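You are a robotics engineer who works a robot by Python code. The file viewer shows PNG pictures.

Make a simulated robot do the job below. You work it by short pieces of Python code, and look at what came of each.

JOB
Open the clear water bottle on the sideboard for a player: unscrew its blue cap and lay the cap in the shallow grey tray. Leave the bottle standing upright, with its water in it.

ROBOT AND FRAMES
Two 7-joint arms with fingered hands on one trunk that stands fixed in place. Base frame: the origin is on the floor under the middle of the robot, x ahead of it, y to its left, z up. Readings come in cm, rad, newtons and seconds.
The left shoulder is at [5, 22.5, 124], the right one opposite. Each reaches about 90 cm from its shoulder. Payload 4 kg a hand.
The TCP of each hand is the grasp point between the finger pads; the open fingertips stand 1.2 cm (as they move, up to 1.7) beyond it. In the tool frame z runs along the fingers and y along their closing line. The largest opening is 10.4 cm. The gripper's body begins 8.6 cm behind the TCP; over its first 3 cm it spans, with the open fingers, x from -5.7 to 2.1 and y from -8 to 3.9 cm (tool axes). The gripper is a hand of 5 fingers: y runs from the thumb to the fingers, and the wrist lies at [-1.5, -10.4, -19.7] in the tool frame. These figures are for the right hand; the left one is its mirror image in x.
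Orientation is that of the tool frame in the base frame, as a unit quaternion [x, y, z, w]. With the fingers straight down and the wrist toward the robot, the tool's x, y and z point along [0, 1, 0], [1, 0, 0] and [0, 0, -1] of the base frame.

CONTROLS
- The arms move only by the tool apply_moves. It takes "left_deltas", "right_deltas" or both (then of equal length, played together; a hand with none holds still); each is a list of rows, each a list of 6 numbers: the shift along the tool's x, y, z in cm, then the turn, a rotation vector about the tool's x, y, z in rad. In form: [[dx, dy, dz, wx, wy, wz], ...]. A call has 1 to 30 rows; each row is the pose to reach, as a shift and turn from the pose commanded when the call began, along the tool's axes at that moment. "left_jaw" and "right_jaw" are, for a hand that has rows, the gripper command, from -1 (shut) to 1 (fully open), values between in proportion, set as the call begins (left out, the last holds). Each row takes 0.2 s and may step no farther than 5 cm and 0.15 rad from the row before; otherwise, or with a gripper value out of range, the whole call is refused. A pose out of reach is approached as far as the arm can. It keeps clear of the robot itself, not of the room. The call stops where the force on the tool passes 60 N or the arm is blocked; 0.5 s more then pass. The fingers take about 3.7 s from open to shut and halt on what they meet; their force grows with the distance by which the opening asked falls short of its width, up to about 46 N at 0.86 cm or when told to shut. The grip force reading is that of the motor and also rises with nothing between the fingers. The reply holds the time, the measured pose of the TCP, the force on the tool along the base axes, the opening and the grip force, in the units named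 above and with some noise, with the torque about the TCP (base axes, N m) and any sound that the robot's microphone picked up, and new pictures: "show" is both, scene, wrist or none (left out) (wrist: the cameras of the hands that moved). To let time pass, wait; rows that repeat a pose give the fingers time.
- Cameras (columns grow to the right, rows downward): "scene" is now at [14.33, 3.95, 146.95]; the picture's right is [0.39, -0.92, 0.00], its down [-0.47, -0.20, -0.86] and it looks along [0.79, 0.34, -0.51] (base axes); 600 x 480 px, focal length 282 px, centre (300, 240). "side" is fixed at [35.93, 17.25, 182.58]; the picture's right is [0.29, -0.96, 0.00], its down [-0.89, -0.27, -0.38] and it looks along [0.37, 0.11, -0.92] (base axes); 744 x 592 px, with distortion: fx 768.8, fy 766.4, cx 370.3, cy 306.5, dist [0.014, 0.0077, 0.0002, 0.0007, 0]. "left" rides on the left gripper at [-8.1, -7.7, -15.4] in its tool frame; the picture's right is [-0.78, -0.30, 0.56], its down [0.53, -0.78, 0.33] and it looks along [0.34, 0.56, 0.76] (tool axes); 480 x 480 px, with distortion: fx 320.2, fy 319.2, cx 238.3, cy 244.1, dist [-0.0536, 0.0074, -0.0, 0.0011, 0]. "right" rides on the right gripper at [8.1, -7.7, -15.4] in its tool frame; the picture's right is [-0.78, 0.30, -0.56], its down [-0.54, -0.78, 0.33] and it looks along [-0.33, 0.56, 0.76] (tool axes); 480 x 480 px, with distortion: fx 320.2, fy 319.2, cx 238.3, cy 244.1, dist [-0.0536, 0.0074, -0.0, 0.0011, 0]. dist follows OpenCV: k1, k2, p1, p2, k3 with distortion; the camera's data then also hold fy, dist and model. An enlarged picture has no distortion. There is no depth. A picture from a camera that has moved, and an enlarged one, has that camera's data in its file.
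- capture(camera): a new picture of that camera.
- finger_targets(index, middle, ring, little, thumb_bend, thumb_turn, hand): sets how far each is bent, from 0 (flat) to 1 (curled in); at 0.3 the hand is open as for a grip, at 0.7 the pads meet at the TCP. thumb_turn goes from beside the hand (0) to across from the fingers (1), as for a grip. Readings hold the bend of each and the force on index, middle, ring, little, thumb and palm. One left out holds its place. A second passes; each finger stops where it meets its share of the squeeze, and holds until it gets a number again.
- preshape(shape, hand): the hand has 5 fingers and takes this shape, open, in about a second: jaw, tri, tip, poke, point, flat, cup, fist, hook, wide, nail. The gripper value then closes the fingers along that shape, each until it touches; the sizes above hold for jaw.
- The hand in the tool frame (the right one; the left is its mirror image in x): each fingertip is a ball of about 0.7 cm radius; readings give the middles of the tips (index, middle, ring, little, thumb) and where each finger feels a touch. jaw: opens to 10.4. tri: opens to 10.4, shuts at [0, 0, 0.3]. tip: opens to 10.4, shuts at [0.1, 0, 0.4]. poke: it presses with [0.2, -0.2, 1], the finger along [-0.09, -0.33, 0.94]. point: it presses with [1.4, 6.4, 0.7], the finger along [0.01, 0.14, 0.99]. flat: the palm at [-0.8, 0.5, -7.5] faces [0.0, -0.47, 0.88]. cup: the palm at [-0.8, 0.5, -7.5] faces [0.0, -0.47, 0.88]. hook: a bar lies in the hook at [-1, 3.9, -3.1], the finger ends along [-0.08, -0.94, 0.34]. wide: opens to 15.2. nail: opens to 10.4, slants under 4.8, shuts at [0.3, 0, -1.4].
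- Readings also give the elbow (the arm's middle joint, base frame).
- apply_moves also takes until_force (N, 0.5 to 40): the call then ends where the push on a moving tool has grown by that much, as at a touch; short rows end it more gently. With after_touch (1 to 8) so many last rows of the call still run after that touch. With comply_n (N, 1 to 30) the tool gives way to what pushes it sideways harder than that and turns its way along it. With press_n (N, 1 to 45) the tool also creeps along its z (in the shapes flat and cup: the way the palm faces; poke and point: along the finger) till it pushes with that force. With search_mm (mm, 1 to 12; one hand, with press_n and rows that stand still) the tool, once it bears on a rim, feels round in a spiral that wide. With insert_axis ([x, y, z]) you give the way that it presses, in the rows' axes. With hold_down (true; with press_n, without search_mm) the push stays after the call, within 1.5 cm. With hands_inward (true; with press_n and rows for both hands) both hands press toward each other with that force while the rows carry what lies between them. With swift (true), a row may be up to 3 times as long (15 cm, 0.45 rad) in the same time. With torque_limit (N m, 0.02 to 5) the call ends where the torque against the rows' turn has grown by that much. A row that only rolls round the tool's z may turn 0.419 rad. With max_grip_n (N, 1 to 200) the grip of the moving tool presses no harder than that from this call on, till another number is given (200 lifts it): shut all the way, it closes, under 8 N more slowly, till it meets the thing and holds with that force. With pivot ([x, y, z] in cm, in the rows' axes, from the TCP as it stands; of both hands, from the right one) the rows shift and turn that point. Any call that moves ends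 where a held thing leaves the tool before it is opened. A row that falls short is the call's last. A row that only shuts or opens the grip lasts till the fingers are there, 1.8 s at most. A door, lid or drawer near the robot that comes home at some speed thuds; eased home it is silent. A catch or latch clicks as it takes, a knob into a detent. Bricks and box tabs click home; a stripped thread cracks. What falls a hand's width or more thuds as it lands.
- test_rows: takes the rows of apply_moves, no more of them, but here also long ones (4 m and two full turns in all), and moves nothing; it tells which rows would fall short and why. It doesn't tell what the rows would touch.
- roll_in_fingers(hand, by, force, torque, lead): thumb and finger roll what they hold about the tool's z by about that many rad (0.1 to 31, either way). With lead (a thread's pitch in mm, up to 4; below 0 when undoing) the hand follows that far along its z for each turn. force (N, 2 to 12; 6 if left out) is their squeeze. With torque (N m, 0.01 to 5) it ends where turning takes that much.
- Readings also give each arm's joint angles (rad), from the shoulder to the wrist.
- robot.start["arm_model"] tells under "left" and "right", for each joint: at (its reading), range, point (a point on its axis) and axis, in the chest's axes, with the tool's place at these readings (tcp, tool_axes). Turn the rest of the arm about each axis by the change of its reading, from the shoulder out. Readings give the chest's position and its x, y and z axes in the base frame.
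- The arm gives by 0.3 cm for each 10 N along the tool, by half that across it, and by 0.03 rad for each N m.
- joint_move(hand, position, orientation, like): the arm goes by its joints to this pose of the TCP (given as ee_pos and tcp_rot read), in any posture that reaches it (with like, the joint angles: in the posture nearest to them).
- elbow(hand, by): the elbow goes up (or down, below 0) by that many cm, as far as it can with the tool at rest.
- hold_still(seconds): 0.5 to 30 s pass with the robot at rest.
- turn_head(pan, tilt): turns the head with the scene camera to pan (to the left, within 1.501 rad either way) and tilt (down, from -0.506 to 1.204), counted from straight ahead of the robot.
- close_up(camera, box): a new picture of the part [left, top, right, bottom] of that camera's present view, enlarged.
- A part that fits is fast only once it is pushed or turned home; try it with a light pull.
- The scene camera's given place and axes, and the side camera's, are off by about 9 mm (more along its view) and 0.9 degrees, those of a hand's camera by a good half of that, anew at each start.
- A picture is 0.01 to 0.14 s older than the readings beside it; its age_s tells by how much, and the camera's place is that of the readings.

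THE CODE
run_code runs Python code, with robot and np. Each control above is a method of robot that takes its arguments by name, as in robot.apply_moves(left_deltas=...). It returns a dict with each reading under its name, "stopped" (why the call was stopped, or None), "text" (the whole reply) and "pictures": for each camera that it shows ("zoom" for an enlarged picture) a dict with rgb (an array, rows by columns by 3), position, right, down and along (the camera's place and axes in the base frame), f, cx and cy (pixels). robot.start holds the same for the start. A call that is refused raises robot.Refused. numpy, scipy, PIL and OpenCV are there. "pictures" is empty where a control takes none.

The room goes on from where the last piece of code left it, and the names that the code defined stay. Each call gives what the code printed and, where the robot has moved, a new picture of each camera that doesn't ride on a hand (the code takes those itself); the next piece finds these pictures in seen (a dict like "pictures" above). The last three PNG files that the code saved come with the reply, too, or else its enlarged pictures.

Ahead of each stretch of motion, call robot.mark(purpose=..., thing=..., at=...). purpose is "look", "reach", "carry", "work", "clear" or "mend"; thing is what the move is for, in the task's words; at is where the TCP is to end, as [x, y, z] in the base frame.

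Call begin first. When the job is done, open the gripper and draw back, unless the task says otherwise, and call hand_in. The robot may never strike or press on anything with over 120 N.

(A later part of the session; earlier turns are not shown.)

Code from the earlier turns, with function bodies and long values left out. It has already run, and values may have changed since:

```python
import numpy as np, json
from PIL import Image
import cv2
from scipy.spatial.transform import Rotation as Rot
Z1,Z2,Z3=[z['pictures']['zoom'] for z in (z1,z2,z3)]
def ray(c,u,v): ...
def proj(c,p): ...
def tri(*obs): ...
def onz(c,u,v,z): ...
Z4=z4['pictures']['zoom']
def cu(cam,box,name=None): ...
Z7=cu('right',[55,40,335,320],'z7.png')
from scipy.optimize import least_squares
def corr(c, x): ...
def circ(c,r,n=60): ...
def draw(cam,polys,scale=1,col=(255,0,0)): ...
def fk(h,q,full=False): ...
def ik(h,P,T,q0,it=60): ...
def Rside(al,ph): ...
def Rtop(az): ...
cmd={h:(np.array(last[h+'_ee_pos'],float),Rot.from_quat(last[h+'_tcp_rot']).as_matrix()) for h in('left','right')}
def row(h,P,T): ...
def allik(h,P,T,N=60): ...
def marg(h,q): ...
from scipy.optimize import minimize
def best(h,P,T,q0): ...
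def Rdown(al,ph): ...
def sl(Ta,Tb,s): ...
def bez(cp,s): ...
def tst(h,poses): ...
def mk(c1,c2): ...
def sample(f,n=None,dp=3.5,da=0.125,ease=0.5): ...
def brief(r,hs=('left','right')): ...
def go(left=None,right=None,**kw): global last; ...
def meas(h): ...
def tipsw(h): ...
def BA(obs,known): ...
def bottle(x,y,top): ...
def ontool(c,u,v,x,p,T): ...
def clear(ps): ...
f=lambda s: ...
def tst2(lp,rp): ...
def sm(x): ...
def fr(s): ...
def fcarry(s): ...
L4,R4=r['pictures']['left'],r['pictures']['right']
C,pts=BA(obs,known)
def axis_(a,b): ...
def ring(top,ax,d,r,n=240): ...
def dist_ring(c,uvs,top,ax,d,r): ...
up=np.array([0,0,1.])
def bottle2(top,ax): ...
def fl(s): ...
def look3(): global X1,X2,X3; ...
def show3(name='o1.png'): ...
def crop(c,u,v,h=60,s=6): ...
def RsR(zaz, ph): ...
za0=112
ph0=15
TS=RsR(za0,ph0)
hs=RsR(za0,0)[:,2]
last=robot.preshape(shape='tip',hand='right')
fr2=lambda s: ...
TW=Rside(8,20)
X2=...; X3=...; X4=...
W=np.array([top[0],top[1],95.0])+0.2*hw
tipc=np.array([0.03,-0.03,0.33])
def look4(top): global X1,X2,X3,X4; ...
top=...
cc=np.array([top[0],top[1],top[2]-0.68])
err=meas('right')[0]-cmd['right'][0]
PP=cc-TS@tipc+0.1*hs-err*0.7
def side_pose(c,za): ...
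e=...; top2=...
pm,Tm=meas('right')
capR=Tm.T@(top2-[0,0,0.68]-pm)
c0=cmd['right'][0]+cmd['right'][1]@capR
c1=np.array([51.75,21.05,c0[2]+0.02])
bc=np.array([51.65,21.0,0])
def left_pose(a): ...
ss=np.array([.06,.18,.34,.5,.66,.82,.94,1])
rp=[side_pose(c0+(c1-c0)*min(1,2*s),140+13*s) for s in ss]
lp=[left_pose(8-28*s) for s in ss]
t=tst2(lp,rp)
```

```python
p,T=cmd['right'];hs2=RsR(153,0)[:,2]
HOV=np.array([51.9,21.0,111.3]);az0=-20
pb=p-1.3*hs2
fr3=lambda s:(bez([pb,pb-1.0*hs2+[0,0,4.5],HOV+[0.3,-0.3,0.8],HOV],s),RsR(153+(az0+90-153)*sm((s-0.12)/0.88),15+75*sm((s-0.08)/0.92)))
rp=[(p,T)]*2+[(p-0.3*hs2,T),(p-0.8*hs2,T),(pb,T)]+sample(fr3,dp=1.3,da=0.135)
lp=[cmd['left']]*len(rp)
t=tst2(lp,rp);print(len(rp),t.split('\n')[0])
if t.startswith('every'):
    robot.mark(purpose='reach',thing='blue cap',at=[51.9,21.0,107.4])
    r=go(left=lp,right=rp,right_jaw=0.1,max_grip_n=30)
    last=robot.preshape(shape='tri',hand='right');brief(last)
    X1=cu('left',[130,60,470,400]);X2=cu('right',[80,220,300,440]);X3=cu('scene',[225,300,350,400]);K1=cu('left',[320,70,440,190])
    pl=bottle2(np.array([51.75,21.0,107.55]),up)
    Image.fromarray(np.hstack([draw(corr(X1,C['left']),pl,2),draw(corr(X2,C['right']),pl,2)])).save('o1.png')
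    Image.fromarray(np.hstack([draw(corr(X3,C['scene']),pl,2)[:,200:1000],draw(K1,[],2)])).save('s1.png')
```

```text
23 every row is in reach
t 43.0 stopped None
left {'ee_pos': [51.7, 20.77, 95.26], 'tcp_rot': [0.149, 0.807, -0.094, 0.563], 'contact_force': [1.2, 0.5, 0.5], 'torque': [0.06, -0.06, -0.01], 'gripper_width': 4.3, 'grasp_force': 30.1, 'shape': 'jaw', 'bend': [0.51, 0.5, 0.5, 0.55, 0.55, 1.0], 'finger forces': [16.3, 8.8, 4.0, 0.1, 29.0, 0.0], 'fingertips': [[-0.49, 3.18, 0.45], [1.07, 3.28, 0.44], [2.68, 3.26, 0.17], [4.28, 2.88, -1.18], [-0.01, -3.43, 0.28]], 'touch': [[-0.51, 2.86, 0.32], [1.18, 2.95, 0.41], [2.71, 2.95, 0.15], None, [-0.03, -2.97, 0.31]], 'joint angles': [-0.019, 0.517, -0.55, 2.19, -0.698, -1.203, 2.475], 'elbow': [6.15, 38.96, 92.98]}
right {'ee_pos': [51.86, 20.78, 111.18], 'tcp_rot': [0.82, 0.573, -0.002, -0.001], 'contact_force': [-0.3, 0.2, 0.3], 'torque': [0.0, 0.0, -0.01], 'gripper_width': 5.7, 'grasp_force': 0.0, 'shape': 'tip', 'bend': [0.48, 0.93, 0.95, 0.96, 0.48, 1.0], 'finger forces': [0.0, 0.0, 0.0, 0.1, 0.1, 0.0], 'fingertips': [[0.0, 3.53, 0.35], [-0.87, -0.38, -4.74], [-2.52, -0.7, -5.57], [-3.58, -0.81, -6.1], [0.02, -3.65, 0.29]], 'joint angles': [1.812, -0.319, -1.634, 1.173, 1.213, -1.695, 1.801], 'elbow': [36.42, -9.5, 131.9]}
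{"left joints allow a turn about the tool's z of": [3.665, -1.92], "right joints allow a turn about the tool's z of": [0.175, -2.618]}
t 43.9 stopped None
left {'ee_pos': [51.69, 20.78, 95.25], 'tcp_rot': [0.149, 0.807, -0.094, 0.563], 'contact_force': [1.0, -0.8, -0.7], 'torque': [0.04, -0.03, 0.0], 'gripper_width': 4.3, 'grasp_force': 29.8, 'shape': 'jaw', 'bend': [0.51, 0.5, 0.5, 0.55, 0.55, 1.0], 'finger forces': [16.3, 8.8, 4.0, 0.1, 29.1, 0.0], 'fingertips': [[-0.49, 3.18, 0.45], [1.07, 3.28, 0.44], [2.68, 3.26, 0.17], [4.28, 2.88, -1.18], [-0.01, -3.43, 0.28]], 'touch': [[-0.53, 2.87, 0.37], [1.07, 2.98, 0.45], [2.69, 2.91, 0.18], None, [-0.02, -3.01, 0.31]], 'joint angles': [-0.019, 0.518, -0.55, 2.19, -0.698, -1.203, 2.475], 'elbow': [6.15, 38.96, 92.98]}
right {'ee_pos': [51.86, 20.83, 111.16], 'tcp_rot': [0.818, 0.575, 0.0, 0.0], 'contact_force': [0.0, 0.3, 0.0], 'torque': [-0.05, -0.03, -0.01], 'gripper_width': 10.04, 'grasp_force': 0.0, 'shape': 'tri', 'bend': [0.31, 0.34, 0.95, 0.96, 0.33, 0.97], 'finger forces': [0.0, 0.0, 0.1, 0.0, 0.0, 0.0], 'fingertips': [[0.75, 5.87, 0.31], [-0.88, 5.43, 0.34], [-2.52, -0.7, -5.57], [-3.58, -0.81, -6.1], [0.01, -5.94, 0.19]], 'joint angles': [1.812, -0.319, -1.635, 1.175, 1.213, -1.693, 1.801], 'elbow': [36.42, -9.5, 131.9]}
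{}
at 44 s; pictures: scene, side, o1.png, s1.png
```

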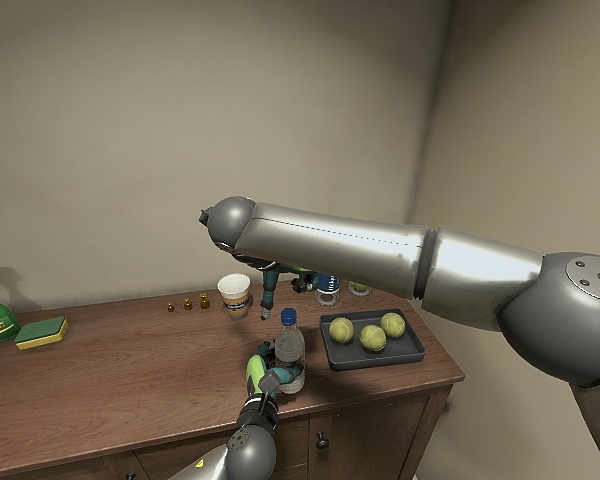

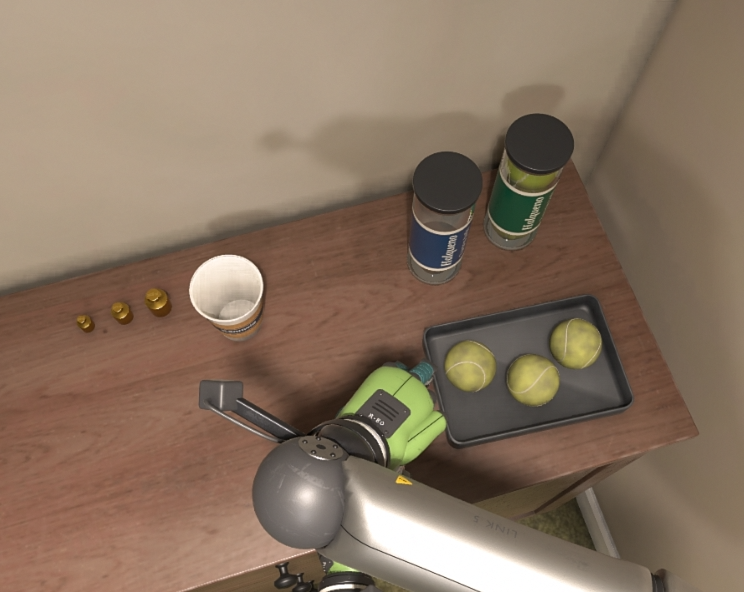

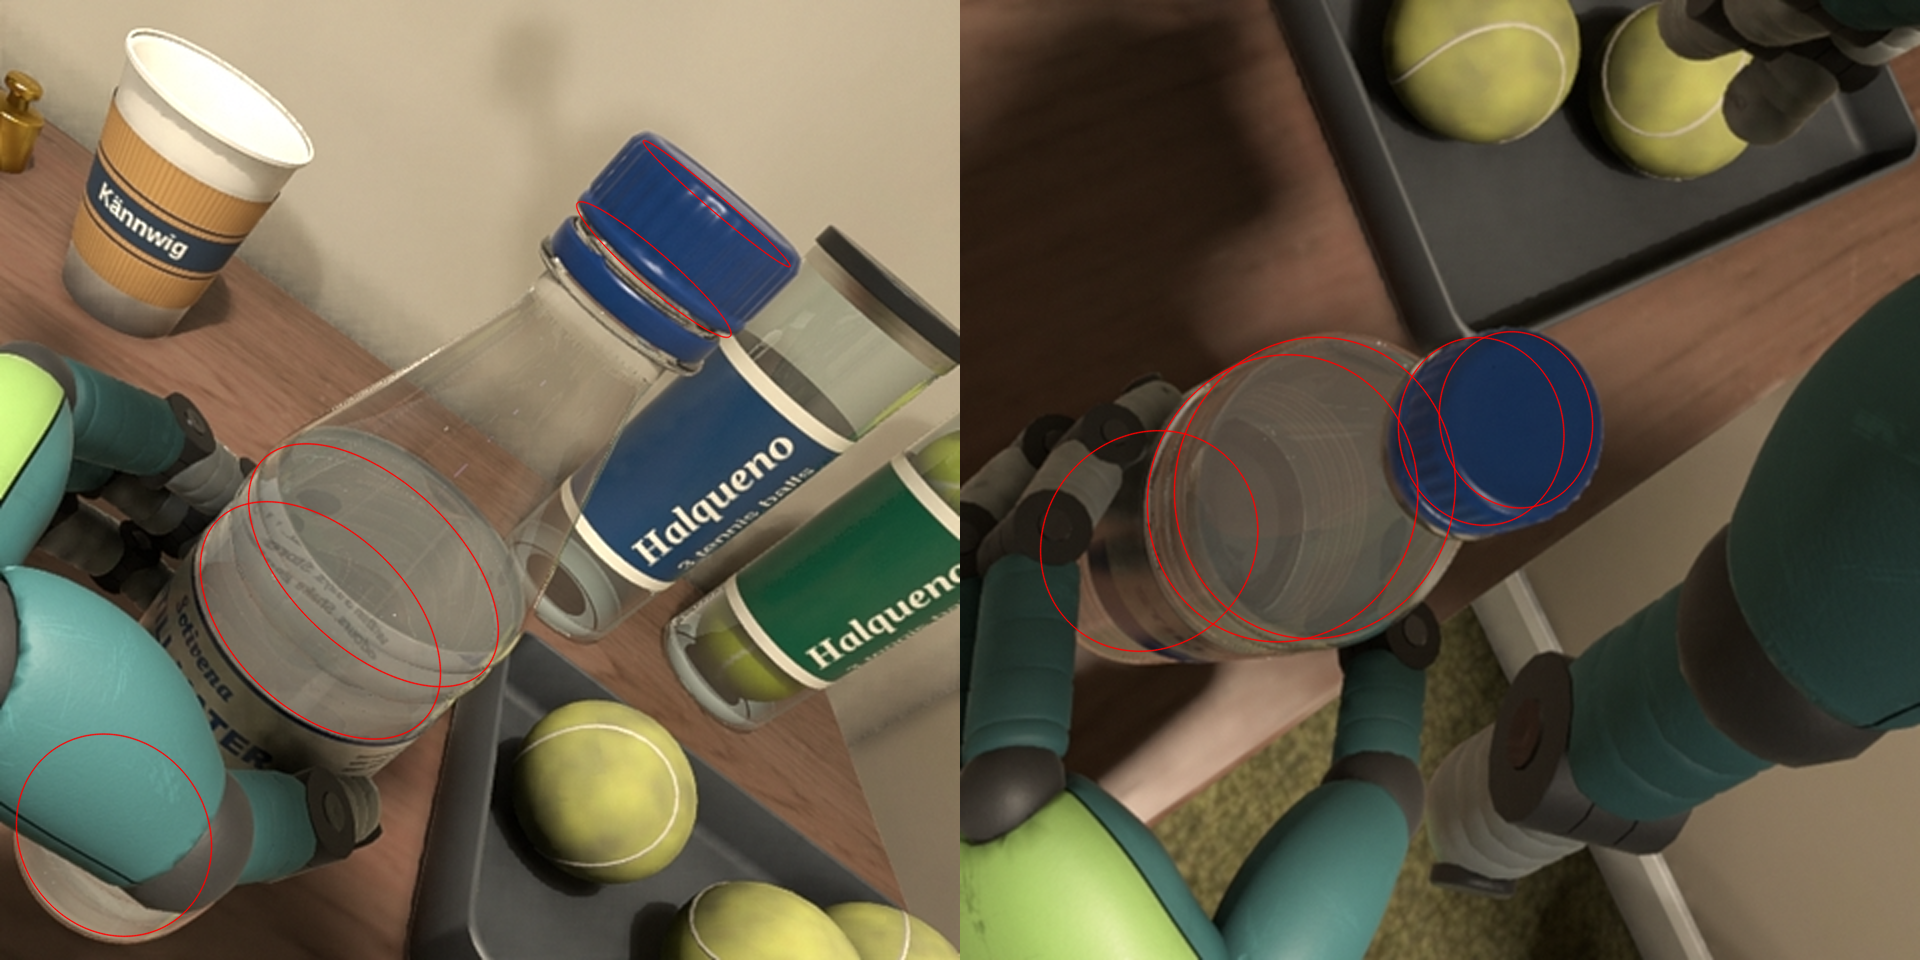

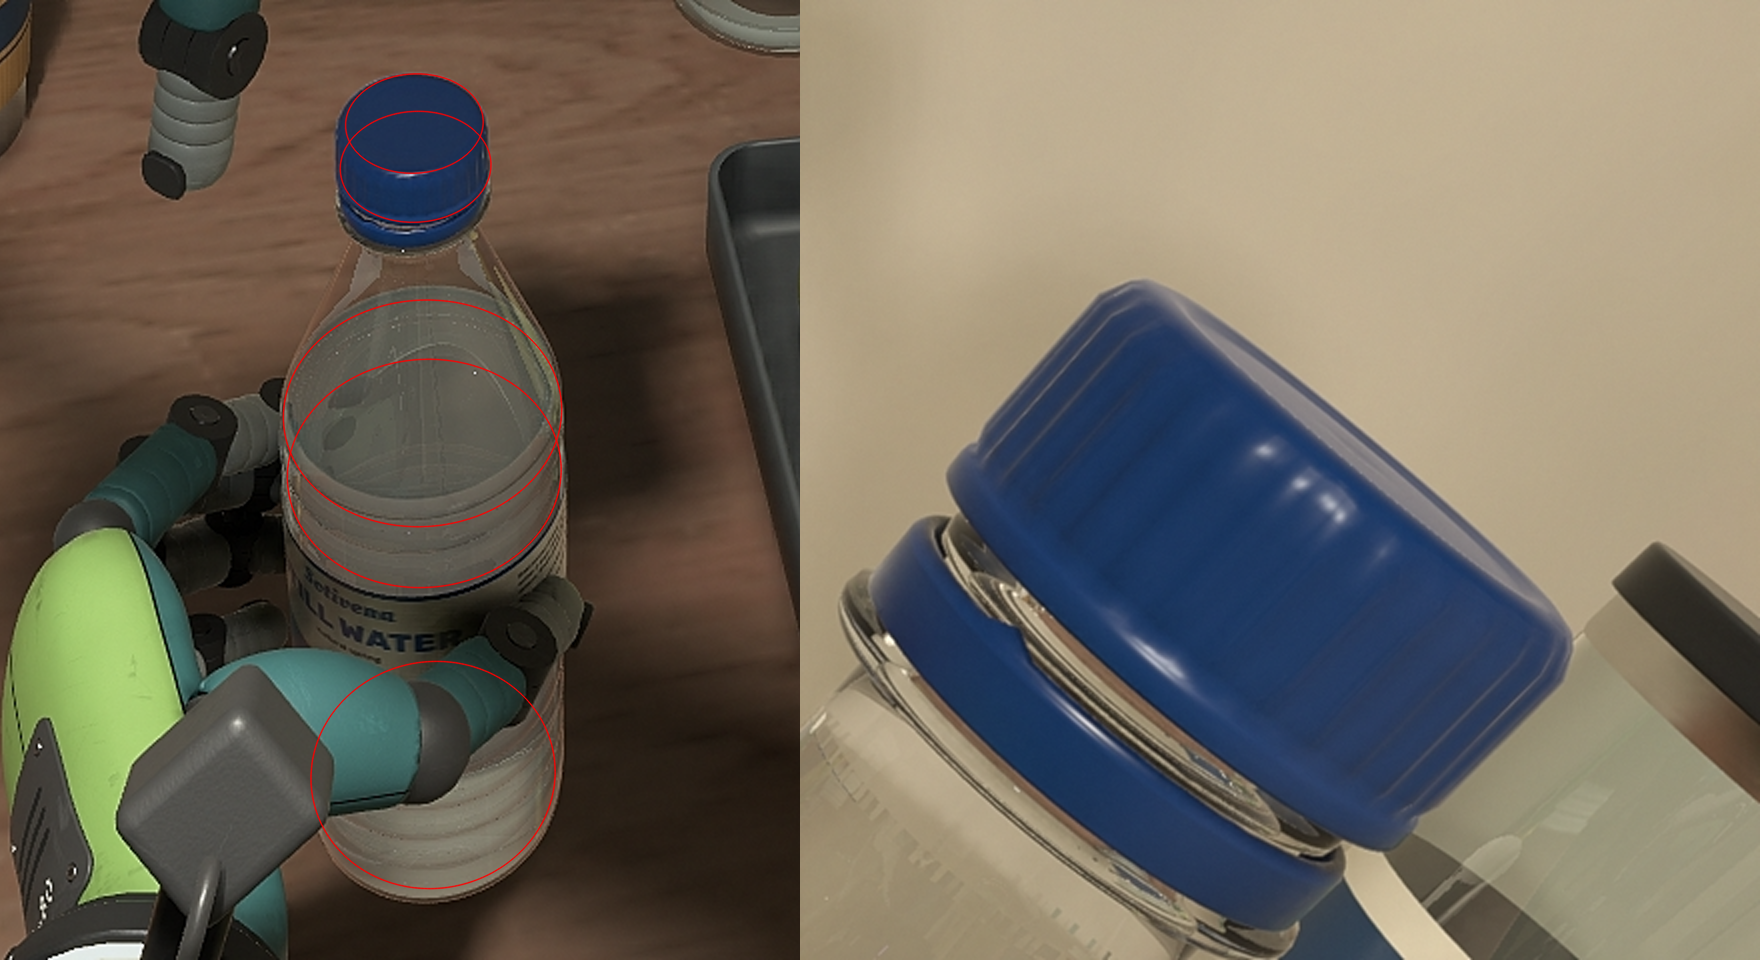

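```python
top,e=tri((corr(X1,C['left']),725/2,195/2),(corr(X2,C['right']),(1523-960)/2,420/2),(corr(X3,C['scene']),(411+200)/2,123/2));print(top,e)
CG=np.array([top[0],top[1]+0.03,top[2]-0.2])
p,T=cmd['right']
print(tst('right',[(CG,Rtop(a)) for a in(az0,20,60,100,125,60,az0)]))
robot.mark(purpose='reach',thing='blue cap',at=[float(v) for v in CG])
r=go(right=[(p+(CG-p)*s,Rtop(az0)) for s in(.08,.25,.5,.75,.93,1)],right_jaw=-0.1,max_grip_n=12)
r=go(right=[cmd['right']],right_jaw=-1,max_grip_n=12)
ff=r['right_finger forces']
def stroke(c,a0,a1,pitch=0.32):
    n=int(np.ceil(abs(a1-a0)/19))+1
    w=np.ones(n);w[0]=w[-1]=0.5;u=np.cumsum(w)/w.sum()
    return [(c+[0,0,pitch*(a1-a0)*s/360],Rtop(a0+(a1-a0)*s)) for s in u]
if min(ff[0],ff[1],ff[4])>1.5 and np.linalg.norm(r['right_contact_force'])<4:
    robot.mark(purpose='work',thing='blue cap',at=[float(v) for v in CG])
    try:
        r=go(right=stroke(CG,az0,125),torque_limit=0.2)
    except robot.Refused as ex: print('refused',ex)
    brief(last,['left'])
X2=cu('right',[130,220,330,420]);K1=cu('left',[280,30,480,230])
Image.fromarray(np.hstack([draw(K1,[],2),draw(X2,[],2)])).save('o1.png')
```

```text
[ 51.66  20.98 107.57] [0.04, 0.03, 0.06]
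every row is in reach
t 45.5 stopped None
right {'ee_pos': [51.79, 20.83, 107.3], 'tcp_rot': [0.819, 0.573, -0.001, -0.002], 'contact_force': [-0.4, 0.7, -0.1], 'torque': [-0.01, 0.03, 0.0], 'gripper_width': 4.7, 'grasp_force': 0.0, 'shape': 'tri', 'bend': [0.52, 0.52, 0.95, 0.96, 0.52, 1.0], 'finger forces': [0.0, 0.0, 0.1, 0.1, 0.0, 0.1], 'fingertips': [[0.87, 2.96, 0.44], [-0.8, 3.16, 0.41], [-2.52, -0.7, -5.57], [-3.58, -0.81, -6.1], [-0.02, -3.14, 0.26]], 'joint angles': [1.712, -0.316, -1.637, 1.199, 1.119, -1.696, 1.831], 'elbow': [37.64, -9.68, 128.41]}
{"right joints allow a turn about the tool's z of": [0.175, -2.793]}
t 47.2 stopped None
right {'ee_pos': [51.77, 20.85, 107.29], 'tcp_rot': [0.818, 0.575, 0.0, 0.0], 'contact_force': [-0.5, -0.1, 0.4], 'mean force': [-0.27, -0.07, 0.16], 'torque': [-0.01, -0.01, 0.01], 'gripper_width': 2.46, 'grasp_force': 11.9, 'shape': 'tri', 'bend': [0.62, 0.62, 0.98, 0.99, 0.59, 1.0], 'finger forces': [5.8, 5.0, 0.0, 0.1, 10.5, 0.0], 'fingertips': [[0.76, 1.66, 0.37], [-0.86, 1.81, 0.32], [-2.51, -0.72, -5.96], [-3.6, -0.65, -6.46], [-0.04, -2.07, 0.23]], 'touch': [[0.64, 1.31, 0.4], [-0.73, 1.39, 0.31], None, None, [-0.01, -1.51, 0.26]], 'joint angles': [1.712, -0.316, -1.639, 1.199, 1.119, -1.695, 1.831], 'elbow': [37.1, -9.8, 128.65]}
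{"right joints allow a turn about the tool's z of": [0.175, -2.793]}
t 49.5 stopped None
right {'ee_pos': [51.86, 20.87, 107.47], 'tcp_rot': [-0.3, 0.954, 0.003, 0.002], 'contact_force': [-1.0, -1.3, -0.4], 'torque': [0.01, -0.01, -0.02], 'gripper_width': 2.46, 'grasp_force': 12.1, 'shape': 'tri', 'bend': [0.62, 0.62, 1.0, 1.0, 0.59, 1.0], 'finger forces': [6.0, 5.5, 0.0, 0.0, 10.4, 0.1], 'fingertips': [[0.9, 1.7, 0.41], [-0.86, 1.81, 0.32], [-2.5, -0.39, -6.59], [-3.68, -0.55, -7.18], [0.1, -2.16, 0.36]], 'touch': [[0.66, 1.24, 0.39], [-0.69, 1.24, 0.33], None, None, [0.08, -1.65, 0.36]], 'joint angles': [1.576, -0.223, -1.443, 0.752, 2.089, -1.426, -1.229], 'elbow': [38.58, -12.87, 124.55]}
{"right joints allow a turn about the tool's z of": [2.269, -0.175]}
t 49.5 stopped None
left {'ee_pos': [51.7, 20.79, 95.25], 'tcp_rot': [0.148, 0.808, -0.094, 0.563], 'contact_force': [1.4, 1.0, 0.1], 'torque': [0.07, -0.01, 0.02], 'gripper_width': 4.31, 'grasp_force': 29.6, 'shape': 'jaw', 'bend': [0.5, 0.5, 0.5, 0.55, 0.55, 1.0], 'finger forces': [16.8, 8.8, 4.2, 0.1, 28.4, 0.0], 'fingertips': [[-0.5, 3.36, 0.36], [1.07, 3.28, 0.44], [2.69, 3.29, -0.01], [4.28, 2.88, -1.18], [-0.06, -3.51, 0.28]], 'touch': [[-0.43, 2.87, 0.39], [1.13, 2.96, 0.36], [2.73, 2.83, 0.1], None, [-0.12, -2.95, 0.31]], 'joint angles': [-0.017, 0.517, -0.55, 2.189, -0.7, -1.204, 2.475], 'elbow': [6.15, 38.96, 92.98]}
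{"right joints allow a turn about the tool's z of": [2.269, -0.175]}
at 50 s; pictures: scene, side, o1.png
```

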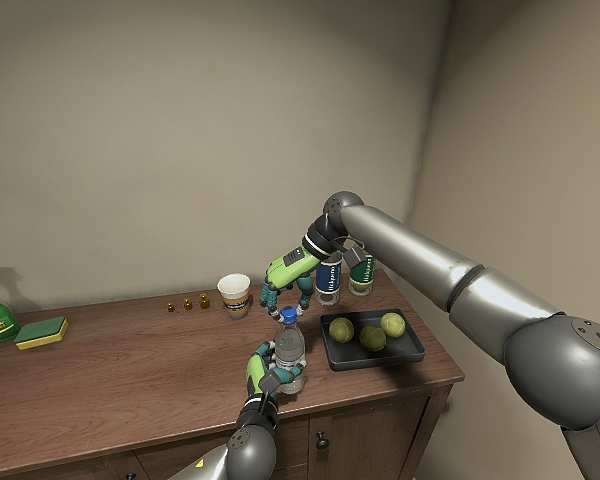

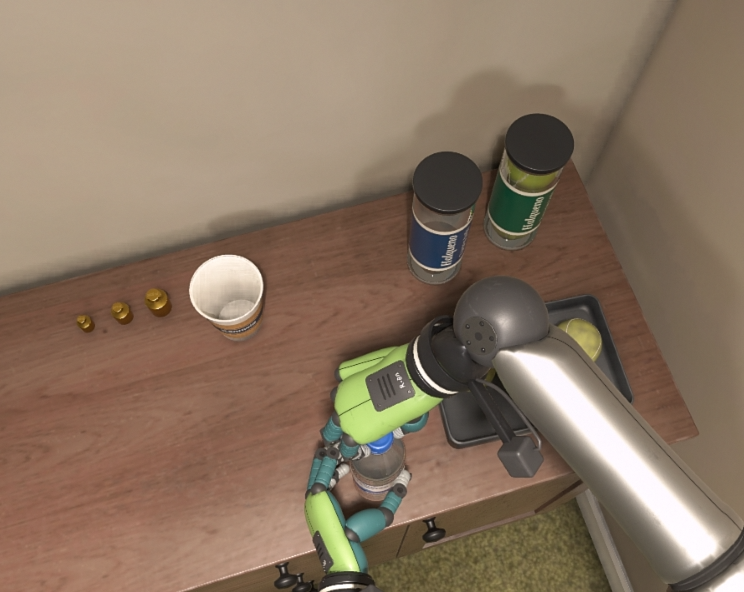

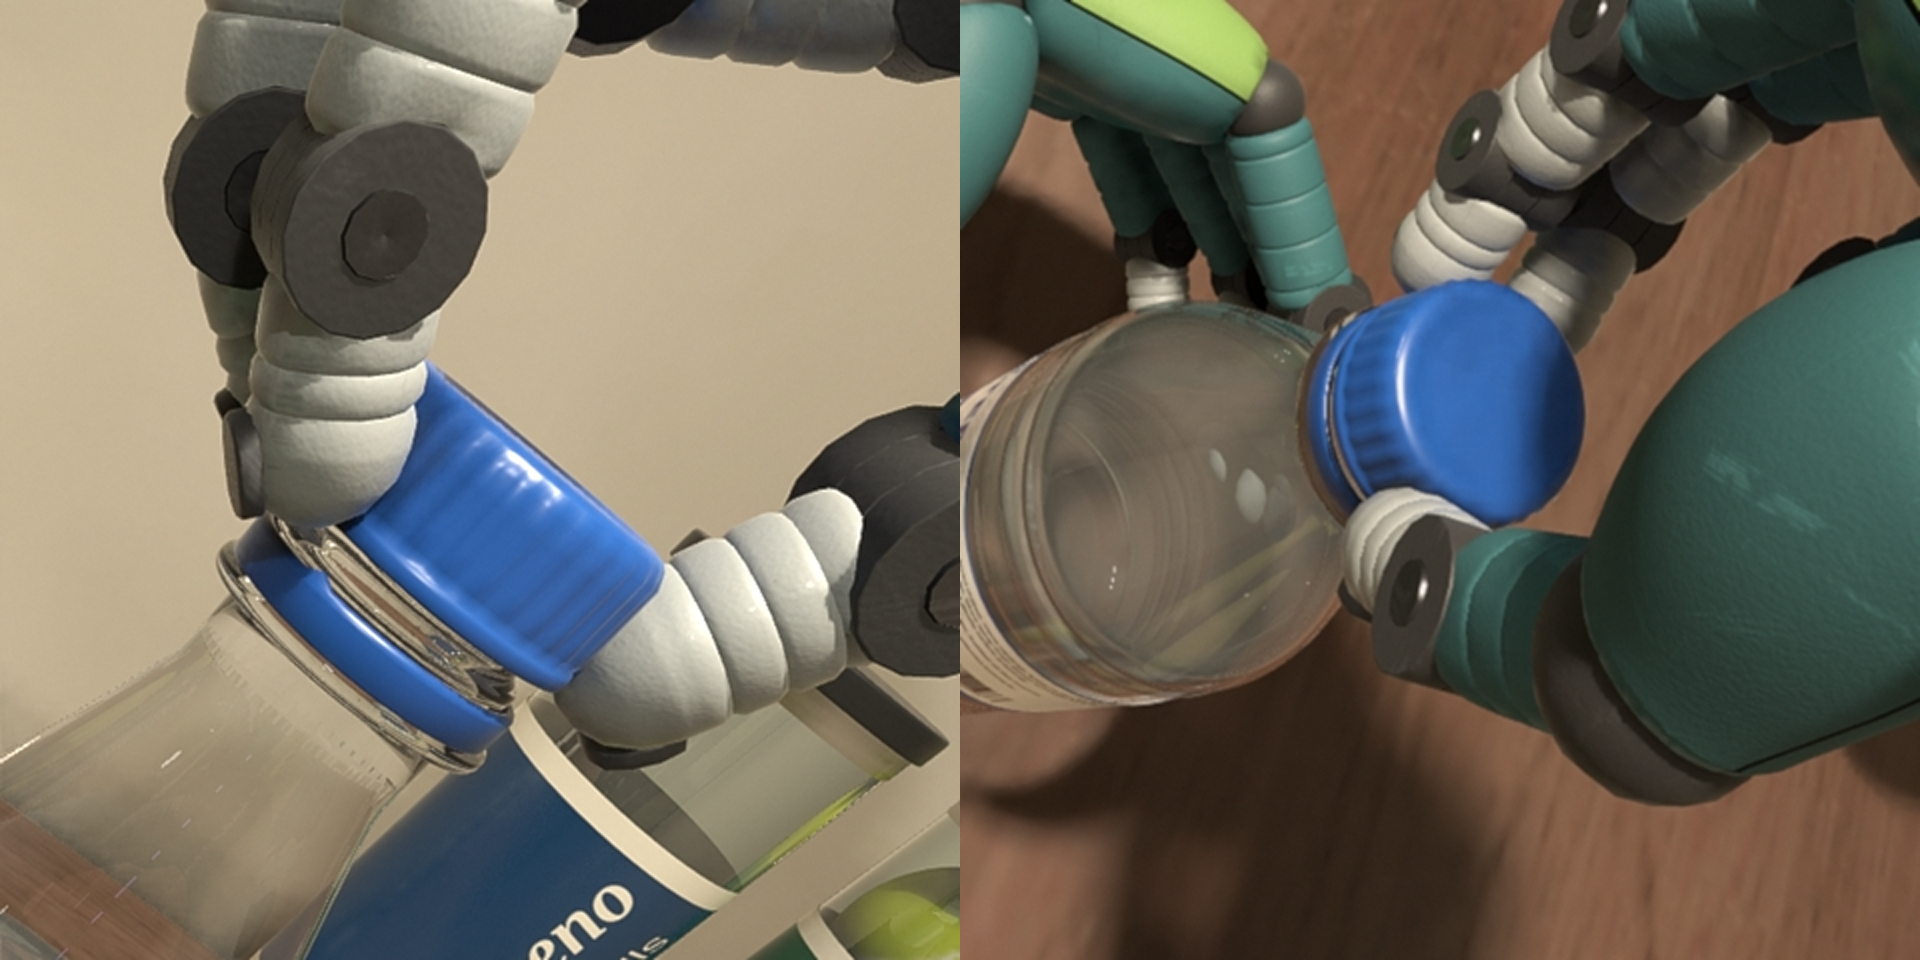

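```python
def regrip_and_turn(c,pull=0.3,a1=125):
    p,T=cmd['right'];a=np.degrees(np.arctan2(T[1,1],T[0,1]))
    robot.mark(purpose='work',thing='blue cap',at=[float(v) for v in c])
    r=go(right=[(c,T)]*2+stroke(c,a,az0,0),right_jaw=-0.18)
    assert r['stopped'] is None
    r=go(right=[cmd['right']],right_jaw=-1,max_grip_n=12)
    ff=r['right_finger forces']
    assert min(ff[0],ff[1],ff[4])>1.5 and np.linalg.norm(r['right_contact_force'])<4
    rp=stroke(c,az0,a1)
    if pull: rp+=[(rp[-1][0]+[0,0,pull],rp[-1][1])]
    r=go(right=rp,torque_limit=0.2);brief(last,['left'])
    X2=cu('right',[130,220,330,420]);K1=cu('left',[280,30,480,230])
    Image.fromarray(np.hstack([draw(K1,[],2),draw(X2,[],2)])).save('o1.png')
CG=CG+[0,0,0.15]
regrip_and_turn(CG)
```

```text
t 53.1 stopped None
right {'ee_pos': [51.85, 20.82, 107.5], 'tcp_rot': [0.818, 0.575, -0.001, -0.003], 'contact_force': [-0.2, -0.7, -0.2], 'torque': [0.03, 0.01, 0.0], 'gripper_width': 4.31, 'grasp_force': 0.0, 'shape': 'tri', 'bend': [0.54, 0.54, 0.95, 0.96, 0.53, 1.0], 'finger forces': [0.0, 0.0, 0.0, 0.1, 0.1, 0.1], 'fingertips': [[0.95, 2.77, 0.41], [-0.84, 2.8, 0.39], [-2.53, -0.72, -5.56], [-3.74, -0.81, -6.17], [0.03, -2.96, 0.3]], 'joint angles': [1.709, -0.312, -1.627, 1.203, 1.11, -1.702, 1.827], 'elbow': [37.65, -9.9, 128.61]}
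{"right joints allow a turn about the tool's z of": [0.175, -2.618]}
t 54.9 stopped None
right {'ee_pos': [51.84, 20.85, 107.51], 'tcp_rot': [0.819, 0.575, 0.0, 0.0], 'contact_force': [-0.5, 0.6, 0.3], 'mean force': [-0.09, 0.15, 0.18], 'torque': [0.0, -0.01, 0.0], 'gripper_width': 2.28, 'grasp_force': 7.8, 'shape': 'tri', 'bend': [0.62, 0.61, 0.98, 0.99, 0.6, 1.0], 'finger forces': [3.5, 4.7, 0.0, 0.0, 7.8, 0.0], 'fingertips': [[0.91, 1.67, 0.5], [-0.86, 1.93, 0.4], [-2.52, -0.71, -5.99], [-3.68, -0.76, -6.61], [0.01, -2.21, 0.3]], 'touch': [[0.45, 1.29, 0.34], [-0.79, 1.39, 0.4], None, None, [-0.17, -1.66, 0.26]], 'joint angles': [1.71, -0.316, -1.628, 1.201, 1.108, -1.703, 1.827], 'elbow': [37.33, -9.76, 128.62]}
{"right joints allow a turn about the tool's z of": [0.175, -2.618]}
t 57.4 stopped None
right {'ee_pos': [51.68, 20.97, 107.86], 'tcp_rot': [-0.3, 0.954, 0.0, -0.002], 'contact_force': [-0.9, 0.6, -0.1], 'torque': [0.01, 0.06, 0.0], 'gripper_width': 2.3, 'grasp_force': 12.3, 'shape': 'tri', 'bend': [0.63, 0.61, 1.0, 1.0, 0.6, 1.0], 'finger forces': [4.3, 7.1, 0.0, 0.0, 11.2, 0.0], 'fingertips': [[0.91, 1.67, 0.5], [-0.8, 1.92, 0.42], [-2.48, -0.37, -6.6], [-3.69, -0.54, -7.13], [0.03, -2.13, 0.26]], 'touch': [[0.52, 1.28, 0.43], [-0.81, 1.45, 0.33], None, None, [-0.06, -1.6, 0.32]], 'joint angles': [1.583, -0.229, -1.442, 0.738, 2.096, -1.44, -1.229], 'elbow': [38.81, -12.56, 124.79]}
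{"right joints allow a turn about the tool's z of": [2.269, -0.175]}
t 57.4 stopped None
left {'ee_pos': [51.6, 20.85, 95.3], 'tcp_rot': [0.148, 0.808, -0.096, 0.562], 'contact_force': [2.0, 0.2, 0.0], 'torque': [0.04, 0.02, -0.02], 'gripper_width': 4.35, 'grasp_force': 30.2, 'shape': 'jaw', 'bend': [0.51, 0.5, 0.51, 0.55, 0.55, 1.0], 'finger forces': [17.6, 8.3, 4.0, 0.0, 28.8, 0.1], 'fingertips': [[-0.55, 3.29, 0.34], [1.07, 3.28, 0.44], [2.79, 3.28, 0.0], [4.28, 2.88, -1.18], [-0.09, -3.46, 0.32]], 'touch': [[-0.58, 2.92, 0.36], [1.11, 2.76, 0.42], [2.72, 2.75, 0.09], None, [-0.15, -3.01, 0.34]], 'joint angles': [-0.019, 0.517, -0.548, 2.19, -0.698, -1.204, 2.473], 'elbow': [6.15, 38.96, 92.98]}
{"right joints allow a turn about the tool's z of": [2.269, -0.175]}
at 57 s; pictures: scene, side, o1.png
```

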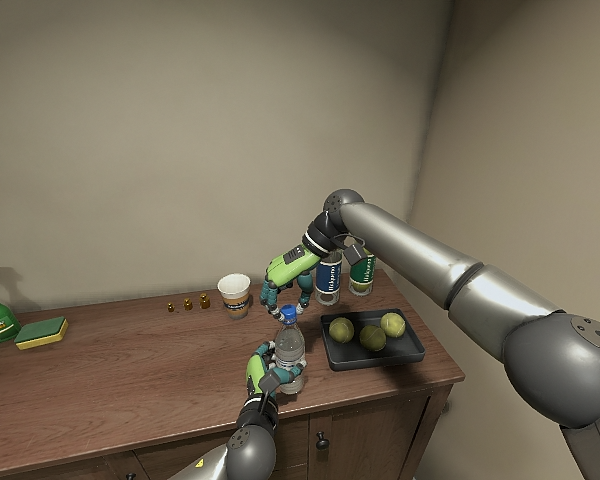

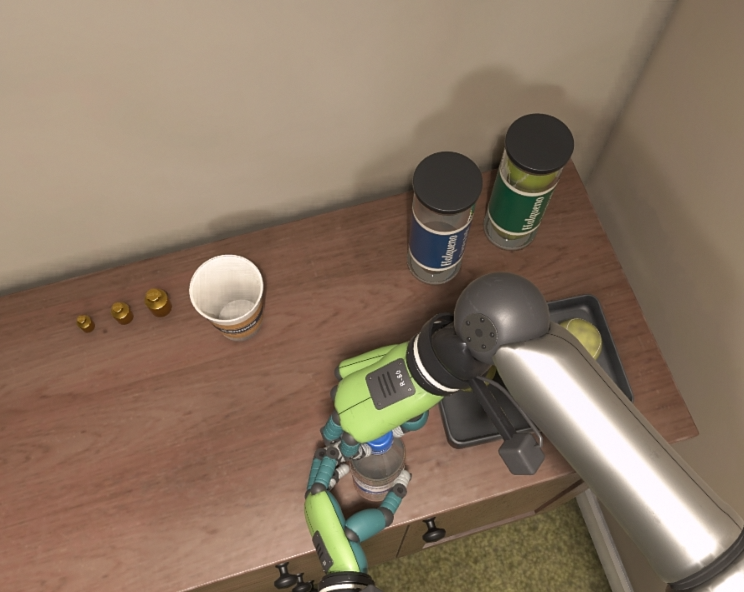

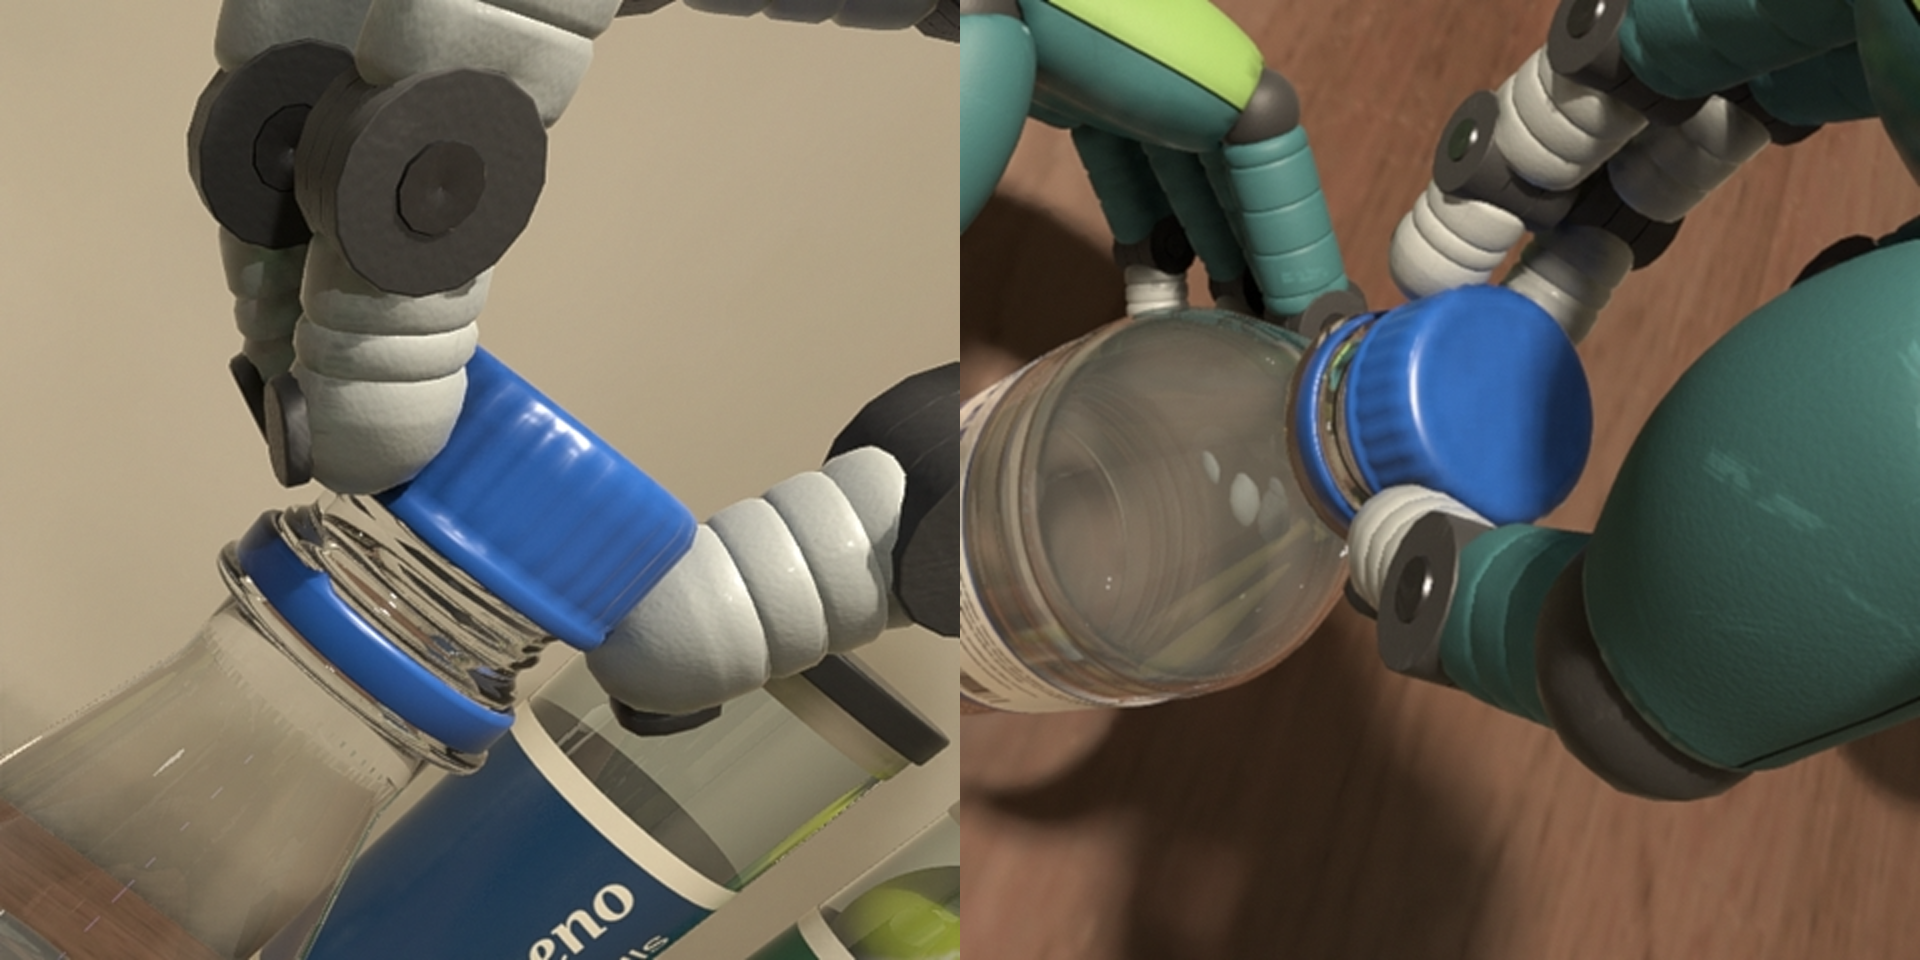

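```python
K1=cu('left',[280,30,480,230]);X2=cu('right',[130,220,330,420])
pm,Tm=meas('right');Kc=corr(K1,C['left']);Xc=corr(X2,C['right'])
p_,e=tri((Kc,440/2,188/2),(Xc,(1462-960)/2,140/2));print('idx DIP disc',(Tm.T@(p_-pm)).round(2),e)
for nm,c,uv,x in [('iPIP',Xc,((1585-960)/2,12/2),1.9),('tIP',Xc,((1412-960)/2,585/2),1.0),('mDIP',Kc,(285/2,150/2),-0.05),('nail i',Kc,(295/2,483/2),0.9),('nail t',Kc,(615/2,712/2),0.0),('cap bottom',Kc,(600/2,648/2),0.0)]:
    print(nm,ontool(c,*uv,x,pm,Tm))
Z3c,Z4c,Z7c,R4c=corr(Z3,C['side']),corr(Z4,C['scene']),corr(Z7,C['right']),corr(R4,C['right'])
# rim centre line points, by edge: far, left, near, right
E={'far':[(Z3c,120,165),(Z3c,500,84),(Z4c,170,251),(Z4c,320,237.5),(Z7c,130,254),(Z7c,280,334),(R4c,350/2,411/2),(R4c,510/2,388/2)],
'left':[(Z3c,72,215),(Z3c,135,470),(Z4c,152,275),(Z4c,171,360),(Z7c,90,265),(Z7c,38,365),(R4c,313/2,445/2),(R4c,370/2,590/2)],
'near':[(Z3c,200,499),(Z3c,620,406),(Z4c,200,374),(Z4c,390,351),(Z7c,50,388),(Z7c,240,461),(R4c,410/2,604/2),(R4c,570/2,541/2)],
'right':[(Z3c,572,115),(Z3c,625,260),(Z4c,365,257),(Z4c,405,325),(Z7c,295,365),(Z7c,277,448)]}
def trayres(x):
    ox,oy,th,Lu,Lv,z=x;u=np.array([np.sin(th),-np.cos(th)]);v=np.array([np.cos(th),np.sin(th)]);r=[]
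    for k,l in E.items():
        for c,a,b in l:
            o,d=ray(c,a,b);q=(o+d*(z-o[2])/d[2])[:2]-[ox,oy]
            r.append({'far':q@v-Lv,'near':q@v,'left':q@u,'right':q@u-Lu}[k])
    return np.array(r)
s=least_squares(trayres,[57.1,12.8,0.5,23.7,16.1,88.7]);TR=s.x;print(TR.round(2),np.abs(s.fun).max().round(2))
tu=np.array([np.sin(TR[2]),-np.cos(TR[2]),0]);tv=np.array([np.cos(TR[2]),np.sin(TR[2]),0]);tO=np.array([TR[0],TR[1],0])
for b in('b1','b2','b3'):print(b,((pts[b]-tO)@tu).round(2),((pts[b]-tO)@tv).round(2),pts[b][2].round(2))
def rect(m,z): return np.array([tO+a*tu+b*tv+[0,0,z] for a,b in[(m,m),(TR[3]-m,m),(TR[3]-m,TR[4]-m),(m,TR[4]-m),(m,m)]])
Image.fromarray(np.hstack([draw(Z3c,[rect(0,TR[5]),rect(0.8,86.25)]),cv2.resize(draw(Z4c,[rect(0,TR[5]),rect(0.8,86.25)]),(738,590))])).save('o1.png')
```

```text
idx DIP disc [ 1.88  2.45 -0.88] [0.02, 0.02]
iPIP [ 1.9   3.51 -3.03]
tIP [ 1.   -3.24 -1.72]
mDIP [-0.05  3.3  -0.47]
nail i [0.9  1.68 1.24]
nail t [ 0.   -2.24  1.21]
cap bottom [ 0.   -1.67  0.88]
[57.42 13.15  0.51 23.99 15.61 88.76] 0.37
b1 4.8 9.07 89.5
b2 12.1 5.54 89.53
b3 18.96 9.12 89.33
at 57 s; pictures: o1.png
```

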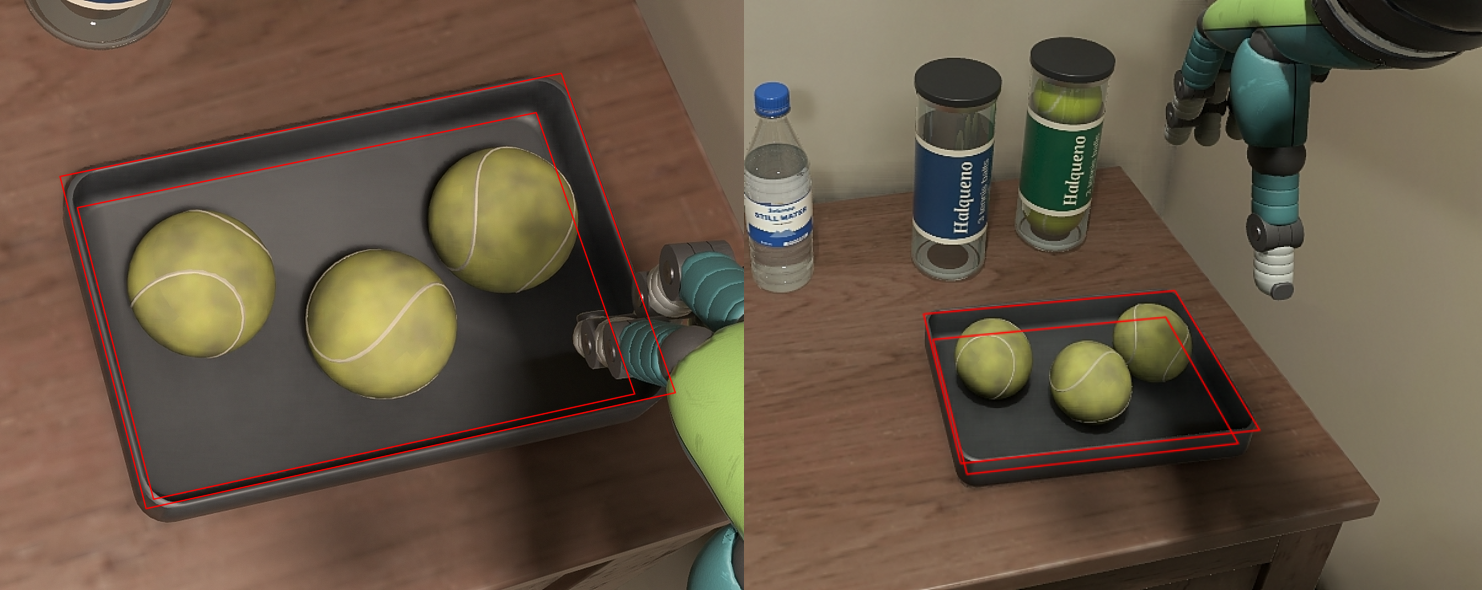

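```python
def chain(*js,n=4):
    js=np.array(js,float);return np.vstack([np.linspace(a,b,n) for a,b in zip(js,js[1:])])
HB=np.vstack([chain((.9,2.1,.45,.75),(1,2.8,-.9,.9),(1,3.7,-3.1,1),(1,3,-8,1.1)),chain((-.85,2.3,.4,.75),(-.85,3.6,-.5,.9),(-.9,5.05,-3,1),(-1,3,-8,1.1)),
 chain((0,-2.5,.3,.85),(0,-3.5,-1.7,1.1),(0,-3.75,-4.5,1.2),(0,-2.8,-8,1.7)),chain((-2.7,2.5,-3.3,1),(-2.6,0,-4.2,.9)),chain((-4.2,2,-4.2,.9),(-3.9,0,-5,.9)),[[0,0,.5,1.6]]])
BC=np.array([pts[b] for b in('b1','b2','b3')])
def room(p,T):
    w=p+HB[:,:3]@T.T;r=HB[:,3]
    db_=(np.linalg.norm(w[:,None]-BC[None],axis=2)-3.3-r[:,None]).min()
    u=(w-tO)@tu;v=(w-tO)@tv;ins=np.minimum(np.minimum(u,TR[3]-u),np.minimum(v,TR[4]-v))
    zs=np.linspace(86.2,88.5,8);off=np.interp(zs,[86.2,88.5],[0.5,0])
    dw=(np.hypot(ins[:,None]-off,w[:,2:3]-zs).min(1)-0.3-r).min()
    return db_,dw
res=[]
for nm,(u0,v0) in {'nearleft':(4.5,3.3),'nearright':(19.5,3.3),'farmid':(12,12.3)}.items():
    for az in range(-20,181,10):
        def cost(x):
            T=Rot.from_rotvec([x[2],x[3],0]).as_matrix()@Rtop(az)
            return -min(min(room(tO+x[0]*tu+x[1]*tv+[0,0,87.4+h],T)) for h in(0,1,2,3))+3*np.hypot(x[2],x[3])**2*10
        s=minimize(cost,[u0,v0,0,0],method='Nelder-Mead',options={'initial_simplex':np.array([u0,v0,0,0])+np.vstack([np.zeros(4),np.diag([.6,.6,.04,.04])]),'maxfev':250})
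        res.append((-s.fun,nm,az,s.x.round(2)))
res.sort(key=lambda a:-a[0])
for a in res[:14]:print(round(a[0],2),*a[1:])
```

```text
0.57 farmid 130 [ 1.302e+01  1.273e+01 -1.000e-02  2.000e-02]
0.56 farmid 140 [13.93 12.5  -0.   -0.  ]
0.5 farmid 120 [ 1.229e+01  1.280e+01 -1.000e-02  3.000e-02]
0.27 farmid 110 [11.76 12.55  0.    0.02]
0.17 farmid 90 [11.33 11.47 -0.    0.  ]
0.15 farmid 100 [1.139e+01 1.208e+01 1.000e-02 1.000e-02]
0.1 farmid 150 [13.61 12.42  0.    0.  ]
-0.06 nearright 150 [19.55  3.61  0.03 -0.02]
-0.06 nearright 170 [ 2.042e+01  4.130e+00  2.000e-02 -1.000e-02]
-0.07 nearright 160 [ 1.979e+01  3.880e+00  3.000e-02 -1.000e-02]
-0.09 farmid -10 [11.49 11.48 -0.04 -0.  ]
-0.11 nearright 140 [19.42  3.2   0.04 -0.02]
-0.11 nearright 180 [21.15  4.25 -0.   -0.  ]
-0.11 farmid 80 [ 1.186e+01  1.128e+01  2.000e-02 -1.000e-02]
at 57 s; pictures: none, as the robot has not moved
```

```python
from scipy.optimize import differential_evolution
SH=np.array([5,-22.5,124.])
low=np.vstack([np.c_[circ([0,0,1.15],1.6,16),np.zeros(16)],[[.9,1.7,.45,.75],[-.85,1.9,.42,.75],[0,-2.15,.3,.85]]])
def pose_x(x):
    T=Rtop(x[2])@Rot.from_rotvec([x[3],x[4],0]).as_matrix()
    h=-((low[:,:3]@T.T)[:,2]-low[:,3]).min()
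    return tO+x[0]*tu+x[1]*tv+[0,0,86.25+h],T
def cost(x,wt):
    p,T=pose_x(x);w=p+T@[-1.5,-10.4,-19.7]
    return -min(min(room(p+[0,0,h],T)) for h in(0,1.2,2.4))+wt*(x[3]**2+x[4]**2)+max(0,np.linalg.norm(w-SH)-66.8)
res=[]
for nm,bu,bv in (('nearleft',(2.3,8),(2.3,6)),('nearright',(16,21.7),(2.3,6)),('farmid',(9,15),(10,13.4))):
  for ba in ((-100,-40),(-40,20),(20,80),(80,150)):
    for wt in (12,2):
        s=differential_evolution(cost,[bu,bv,ba,(-.5,.5),(-.5,.5)],args=(wt,),seed=1,popsize=8,maxiter=40,polish=False)
        p,T=pose_x(s.x)
        print(nm,wt,s.x.round(2),'room',np.round(room(p,T),2),'reach',np.linalg.norm(p+T@[-1.5,-10.4,-19.7]-SH).round(1),'z',p[2].round(2))
```

```text
nearleft 12 [ 4.930e+00  2.390e+00 -6.188e+01 -2.000e-02  6.000e-02] room [0.12 0.12] reach 66.4 z 87.49
nearleft 2 [  5.5    2.53 -61.96  -0.2    0.14] room [0.35 0.35] reach 66.3 z 87.82
nearleft 12 [ 4.170e+00  2.320e+00 -3.974e+01 -4.000e-02  3.000e-02] room [-0.36 -0.37] reach 62.9 z 87.47
nearleft 2 [ 4.970e+00  2.810e+00 -3.999e+01 -2.800e-01  2.000e-02] room [0.01 0.01] reach 63.7 z 87.98
nearleft 12 [ 3.500e+00  2.880e+00  7.997e+01 -3.000e-02 -1.300e-01] room [-0.57 -0.57] reach 61.0 z 87.6
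nearleft 2 [ 3.5   3.91 79.92 -0.28 -0.22] room [-0.11 -0.11] reach 59.5 z 87.98
nearleft 12 [ 5.2300e+00  2.3700e+00  1.1587e+02 -3.0000e-02 -1.4000e-01] room [0.17 0.17] reach 66.7 z 87.61
nearleft 2 [  5.09   3.14 107.25  -0.11  -0.3 ] room [0.63 0.63] reach 63.2 z 87.85
nearright 12 [ 1.816e+01  2.830e+00 -4.072e+01  1.000e-02 -0.000e+00] room [0.37 0.37] reach 63.4 z 87.46
nearright 2 [ 1.861e+01  3.090e+00 -4.086e+01 -1.200e-01  4.000e-02] room [0.42 0.42] reach 62.4 z 87.65
nearright 12 [ 1.821e+01  2.840e+00 -3.994e+01  1.000e-02 -1.000e-02] room [0.35 0.35] reach 63.4 z 87.47
nearright 2 [ 18.32   2.82 -39.98  -0.    -0.04] room [0.36 0.36] reach 63.9 z 87.48
nearright 12 [ 2.013e+01  2.770e+00  7.999e+01 -4.000e-02 -9.000e-02] room [-0.68 -0.68] reach 65.3 z 87.55
nearright 2 [20.06  2.7  79.86  0.11 -0.27] room [-0.44 -0.45] reach 62.5 z 87.85
nearright 12 [20.21  2.48 93.02 -0.   -0.12] room [-0.33 -0.35] reach 66.7 z 87.59
nearright 2 [19.22  3.4  91.9  -0.27 -0.18] room [0.06 0.06] reach 66.7 z 87.96
farmid 12 [ 1.212e+01  1.084e+01 -4.001e+01 -3.000e-02  2.400e-01] room [-1.42  1.79] reach 66.8 z 87.75
farmid 2 [ 11.98  13.29 -40.11  -0.05   0.41] room [-0.87 -0.52] reach 66.7 z 87.94
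farmid 12 [11.18 11.69 -6.99 -0.04  0.04] room [-0.09 -0.09] reach 66.8 z 87.48
farmid 2 [ 12.09  11.97 -14.23  -0.18  -0.  ] room [0.05 0.06] reach 66.8 z 87.79
farmid 12 [ 9.03e+00  1.08e+01  2.04e+01  1.00e-02 -1.00e-02] room [-0.34 -0.3 ] reach 65.9 z 87.48
farmid 2 [ 9.020e+00  1.079e+01  2.036e+01  1.000e-02 -1.000e-02] room [-0.35 -0.3 ] reach 65.9 z 87.48
farmid 12 [ 1.303e+01  1.001e+01  8.007e+01 -8.000e-02 -2.700e-01] room [-0.61  1.65] reach 66.8 z 87.8
farmid 2 [12.97 10.06 80.12 -0.1  -0.27] room [-0.61  1.65] reach 66.8 z 87.8
at 57 s; pictures: none, as the robot has not moved
```

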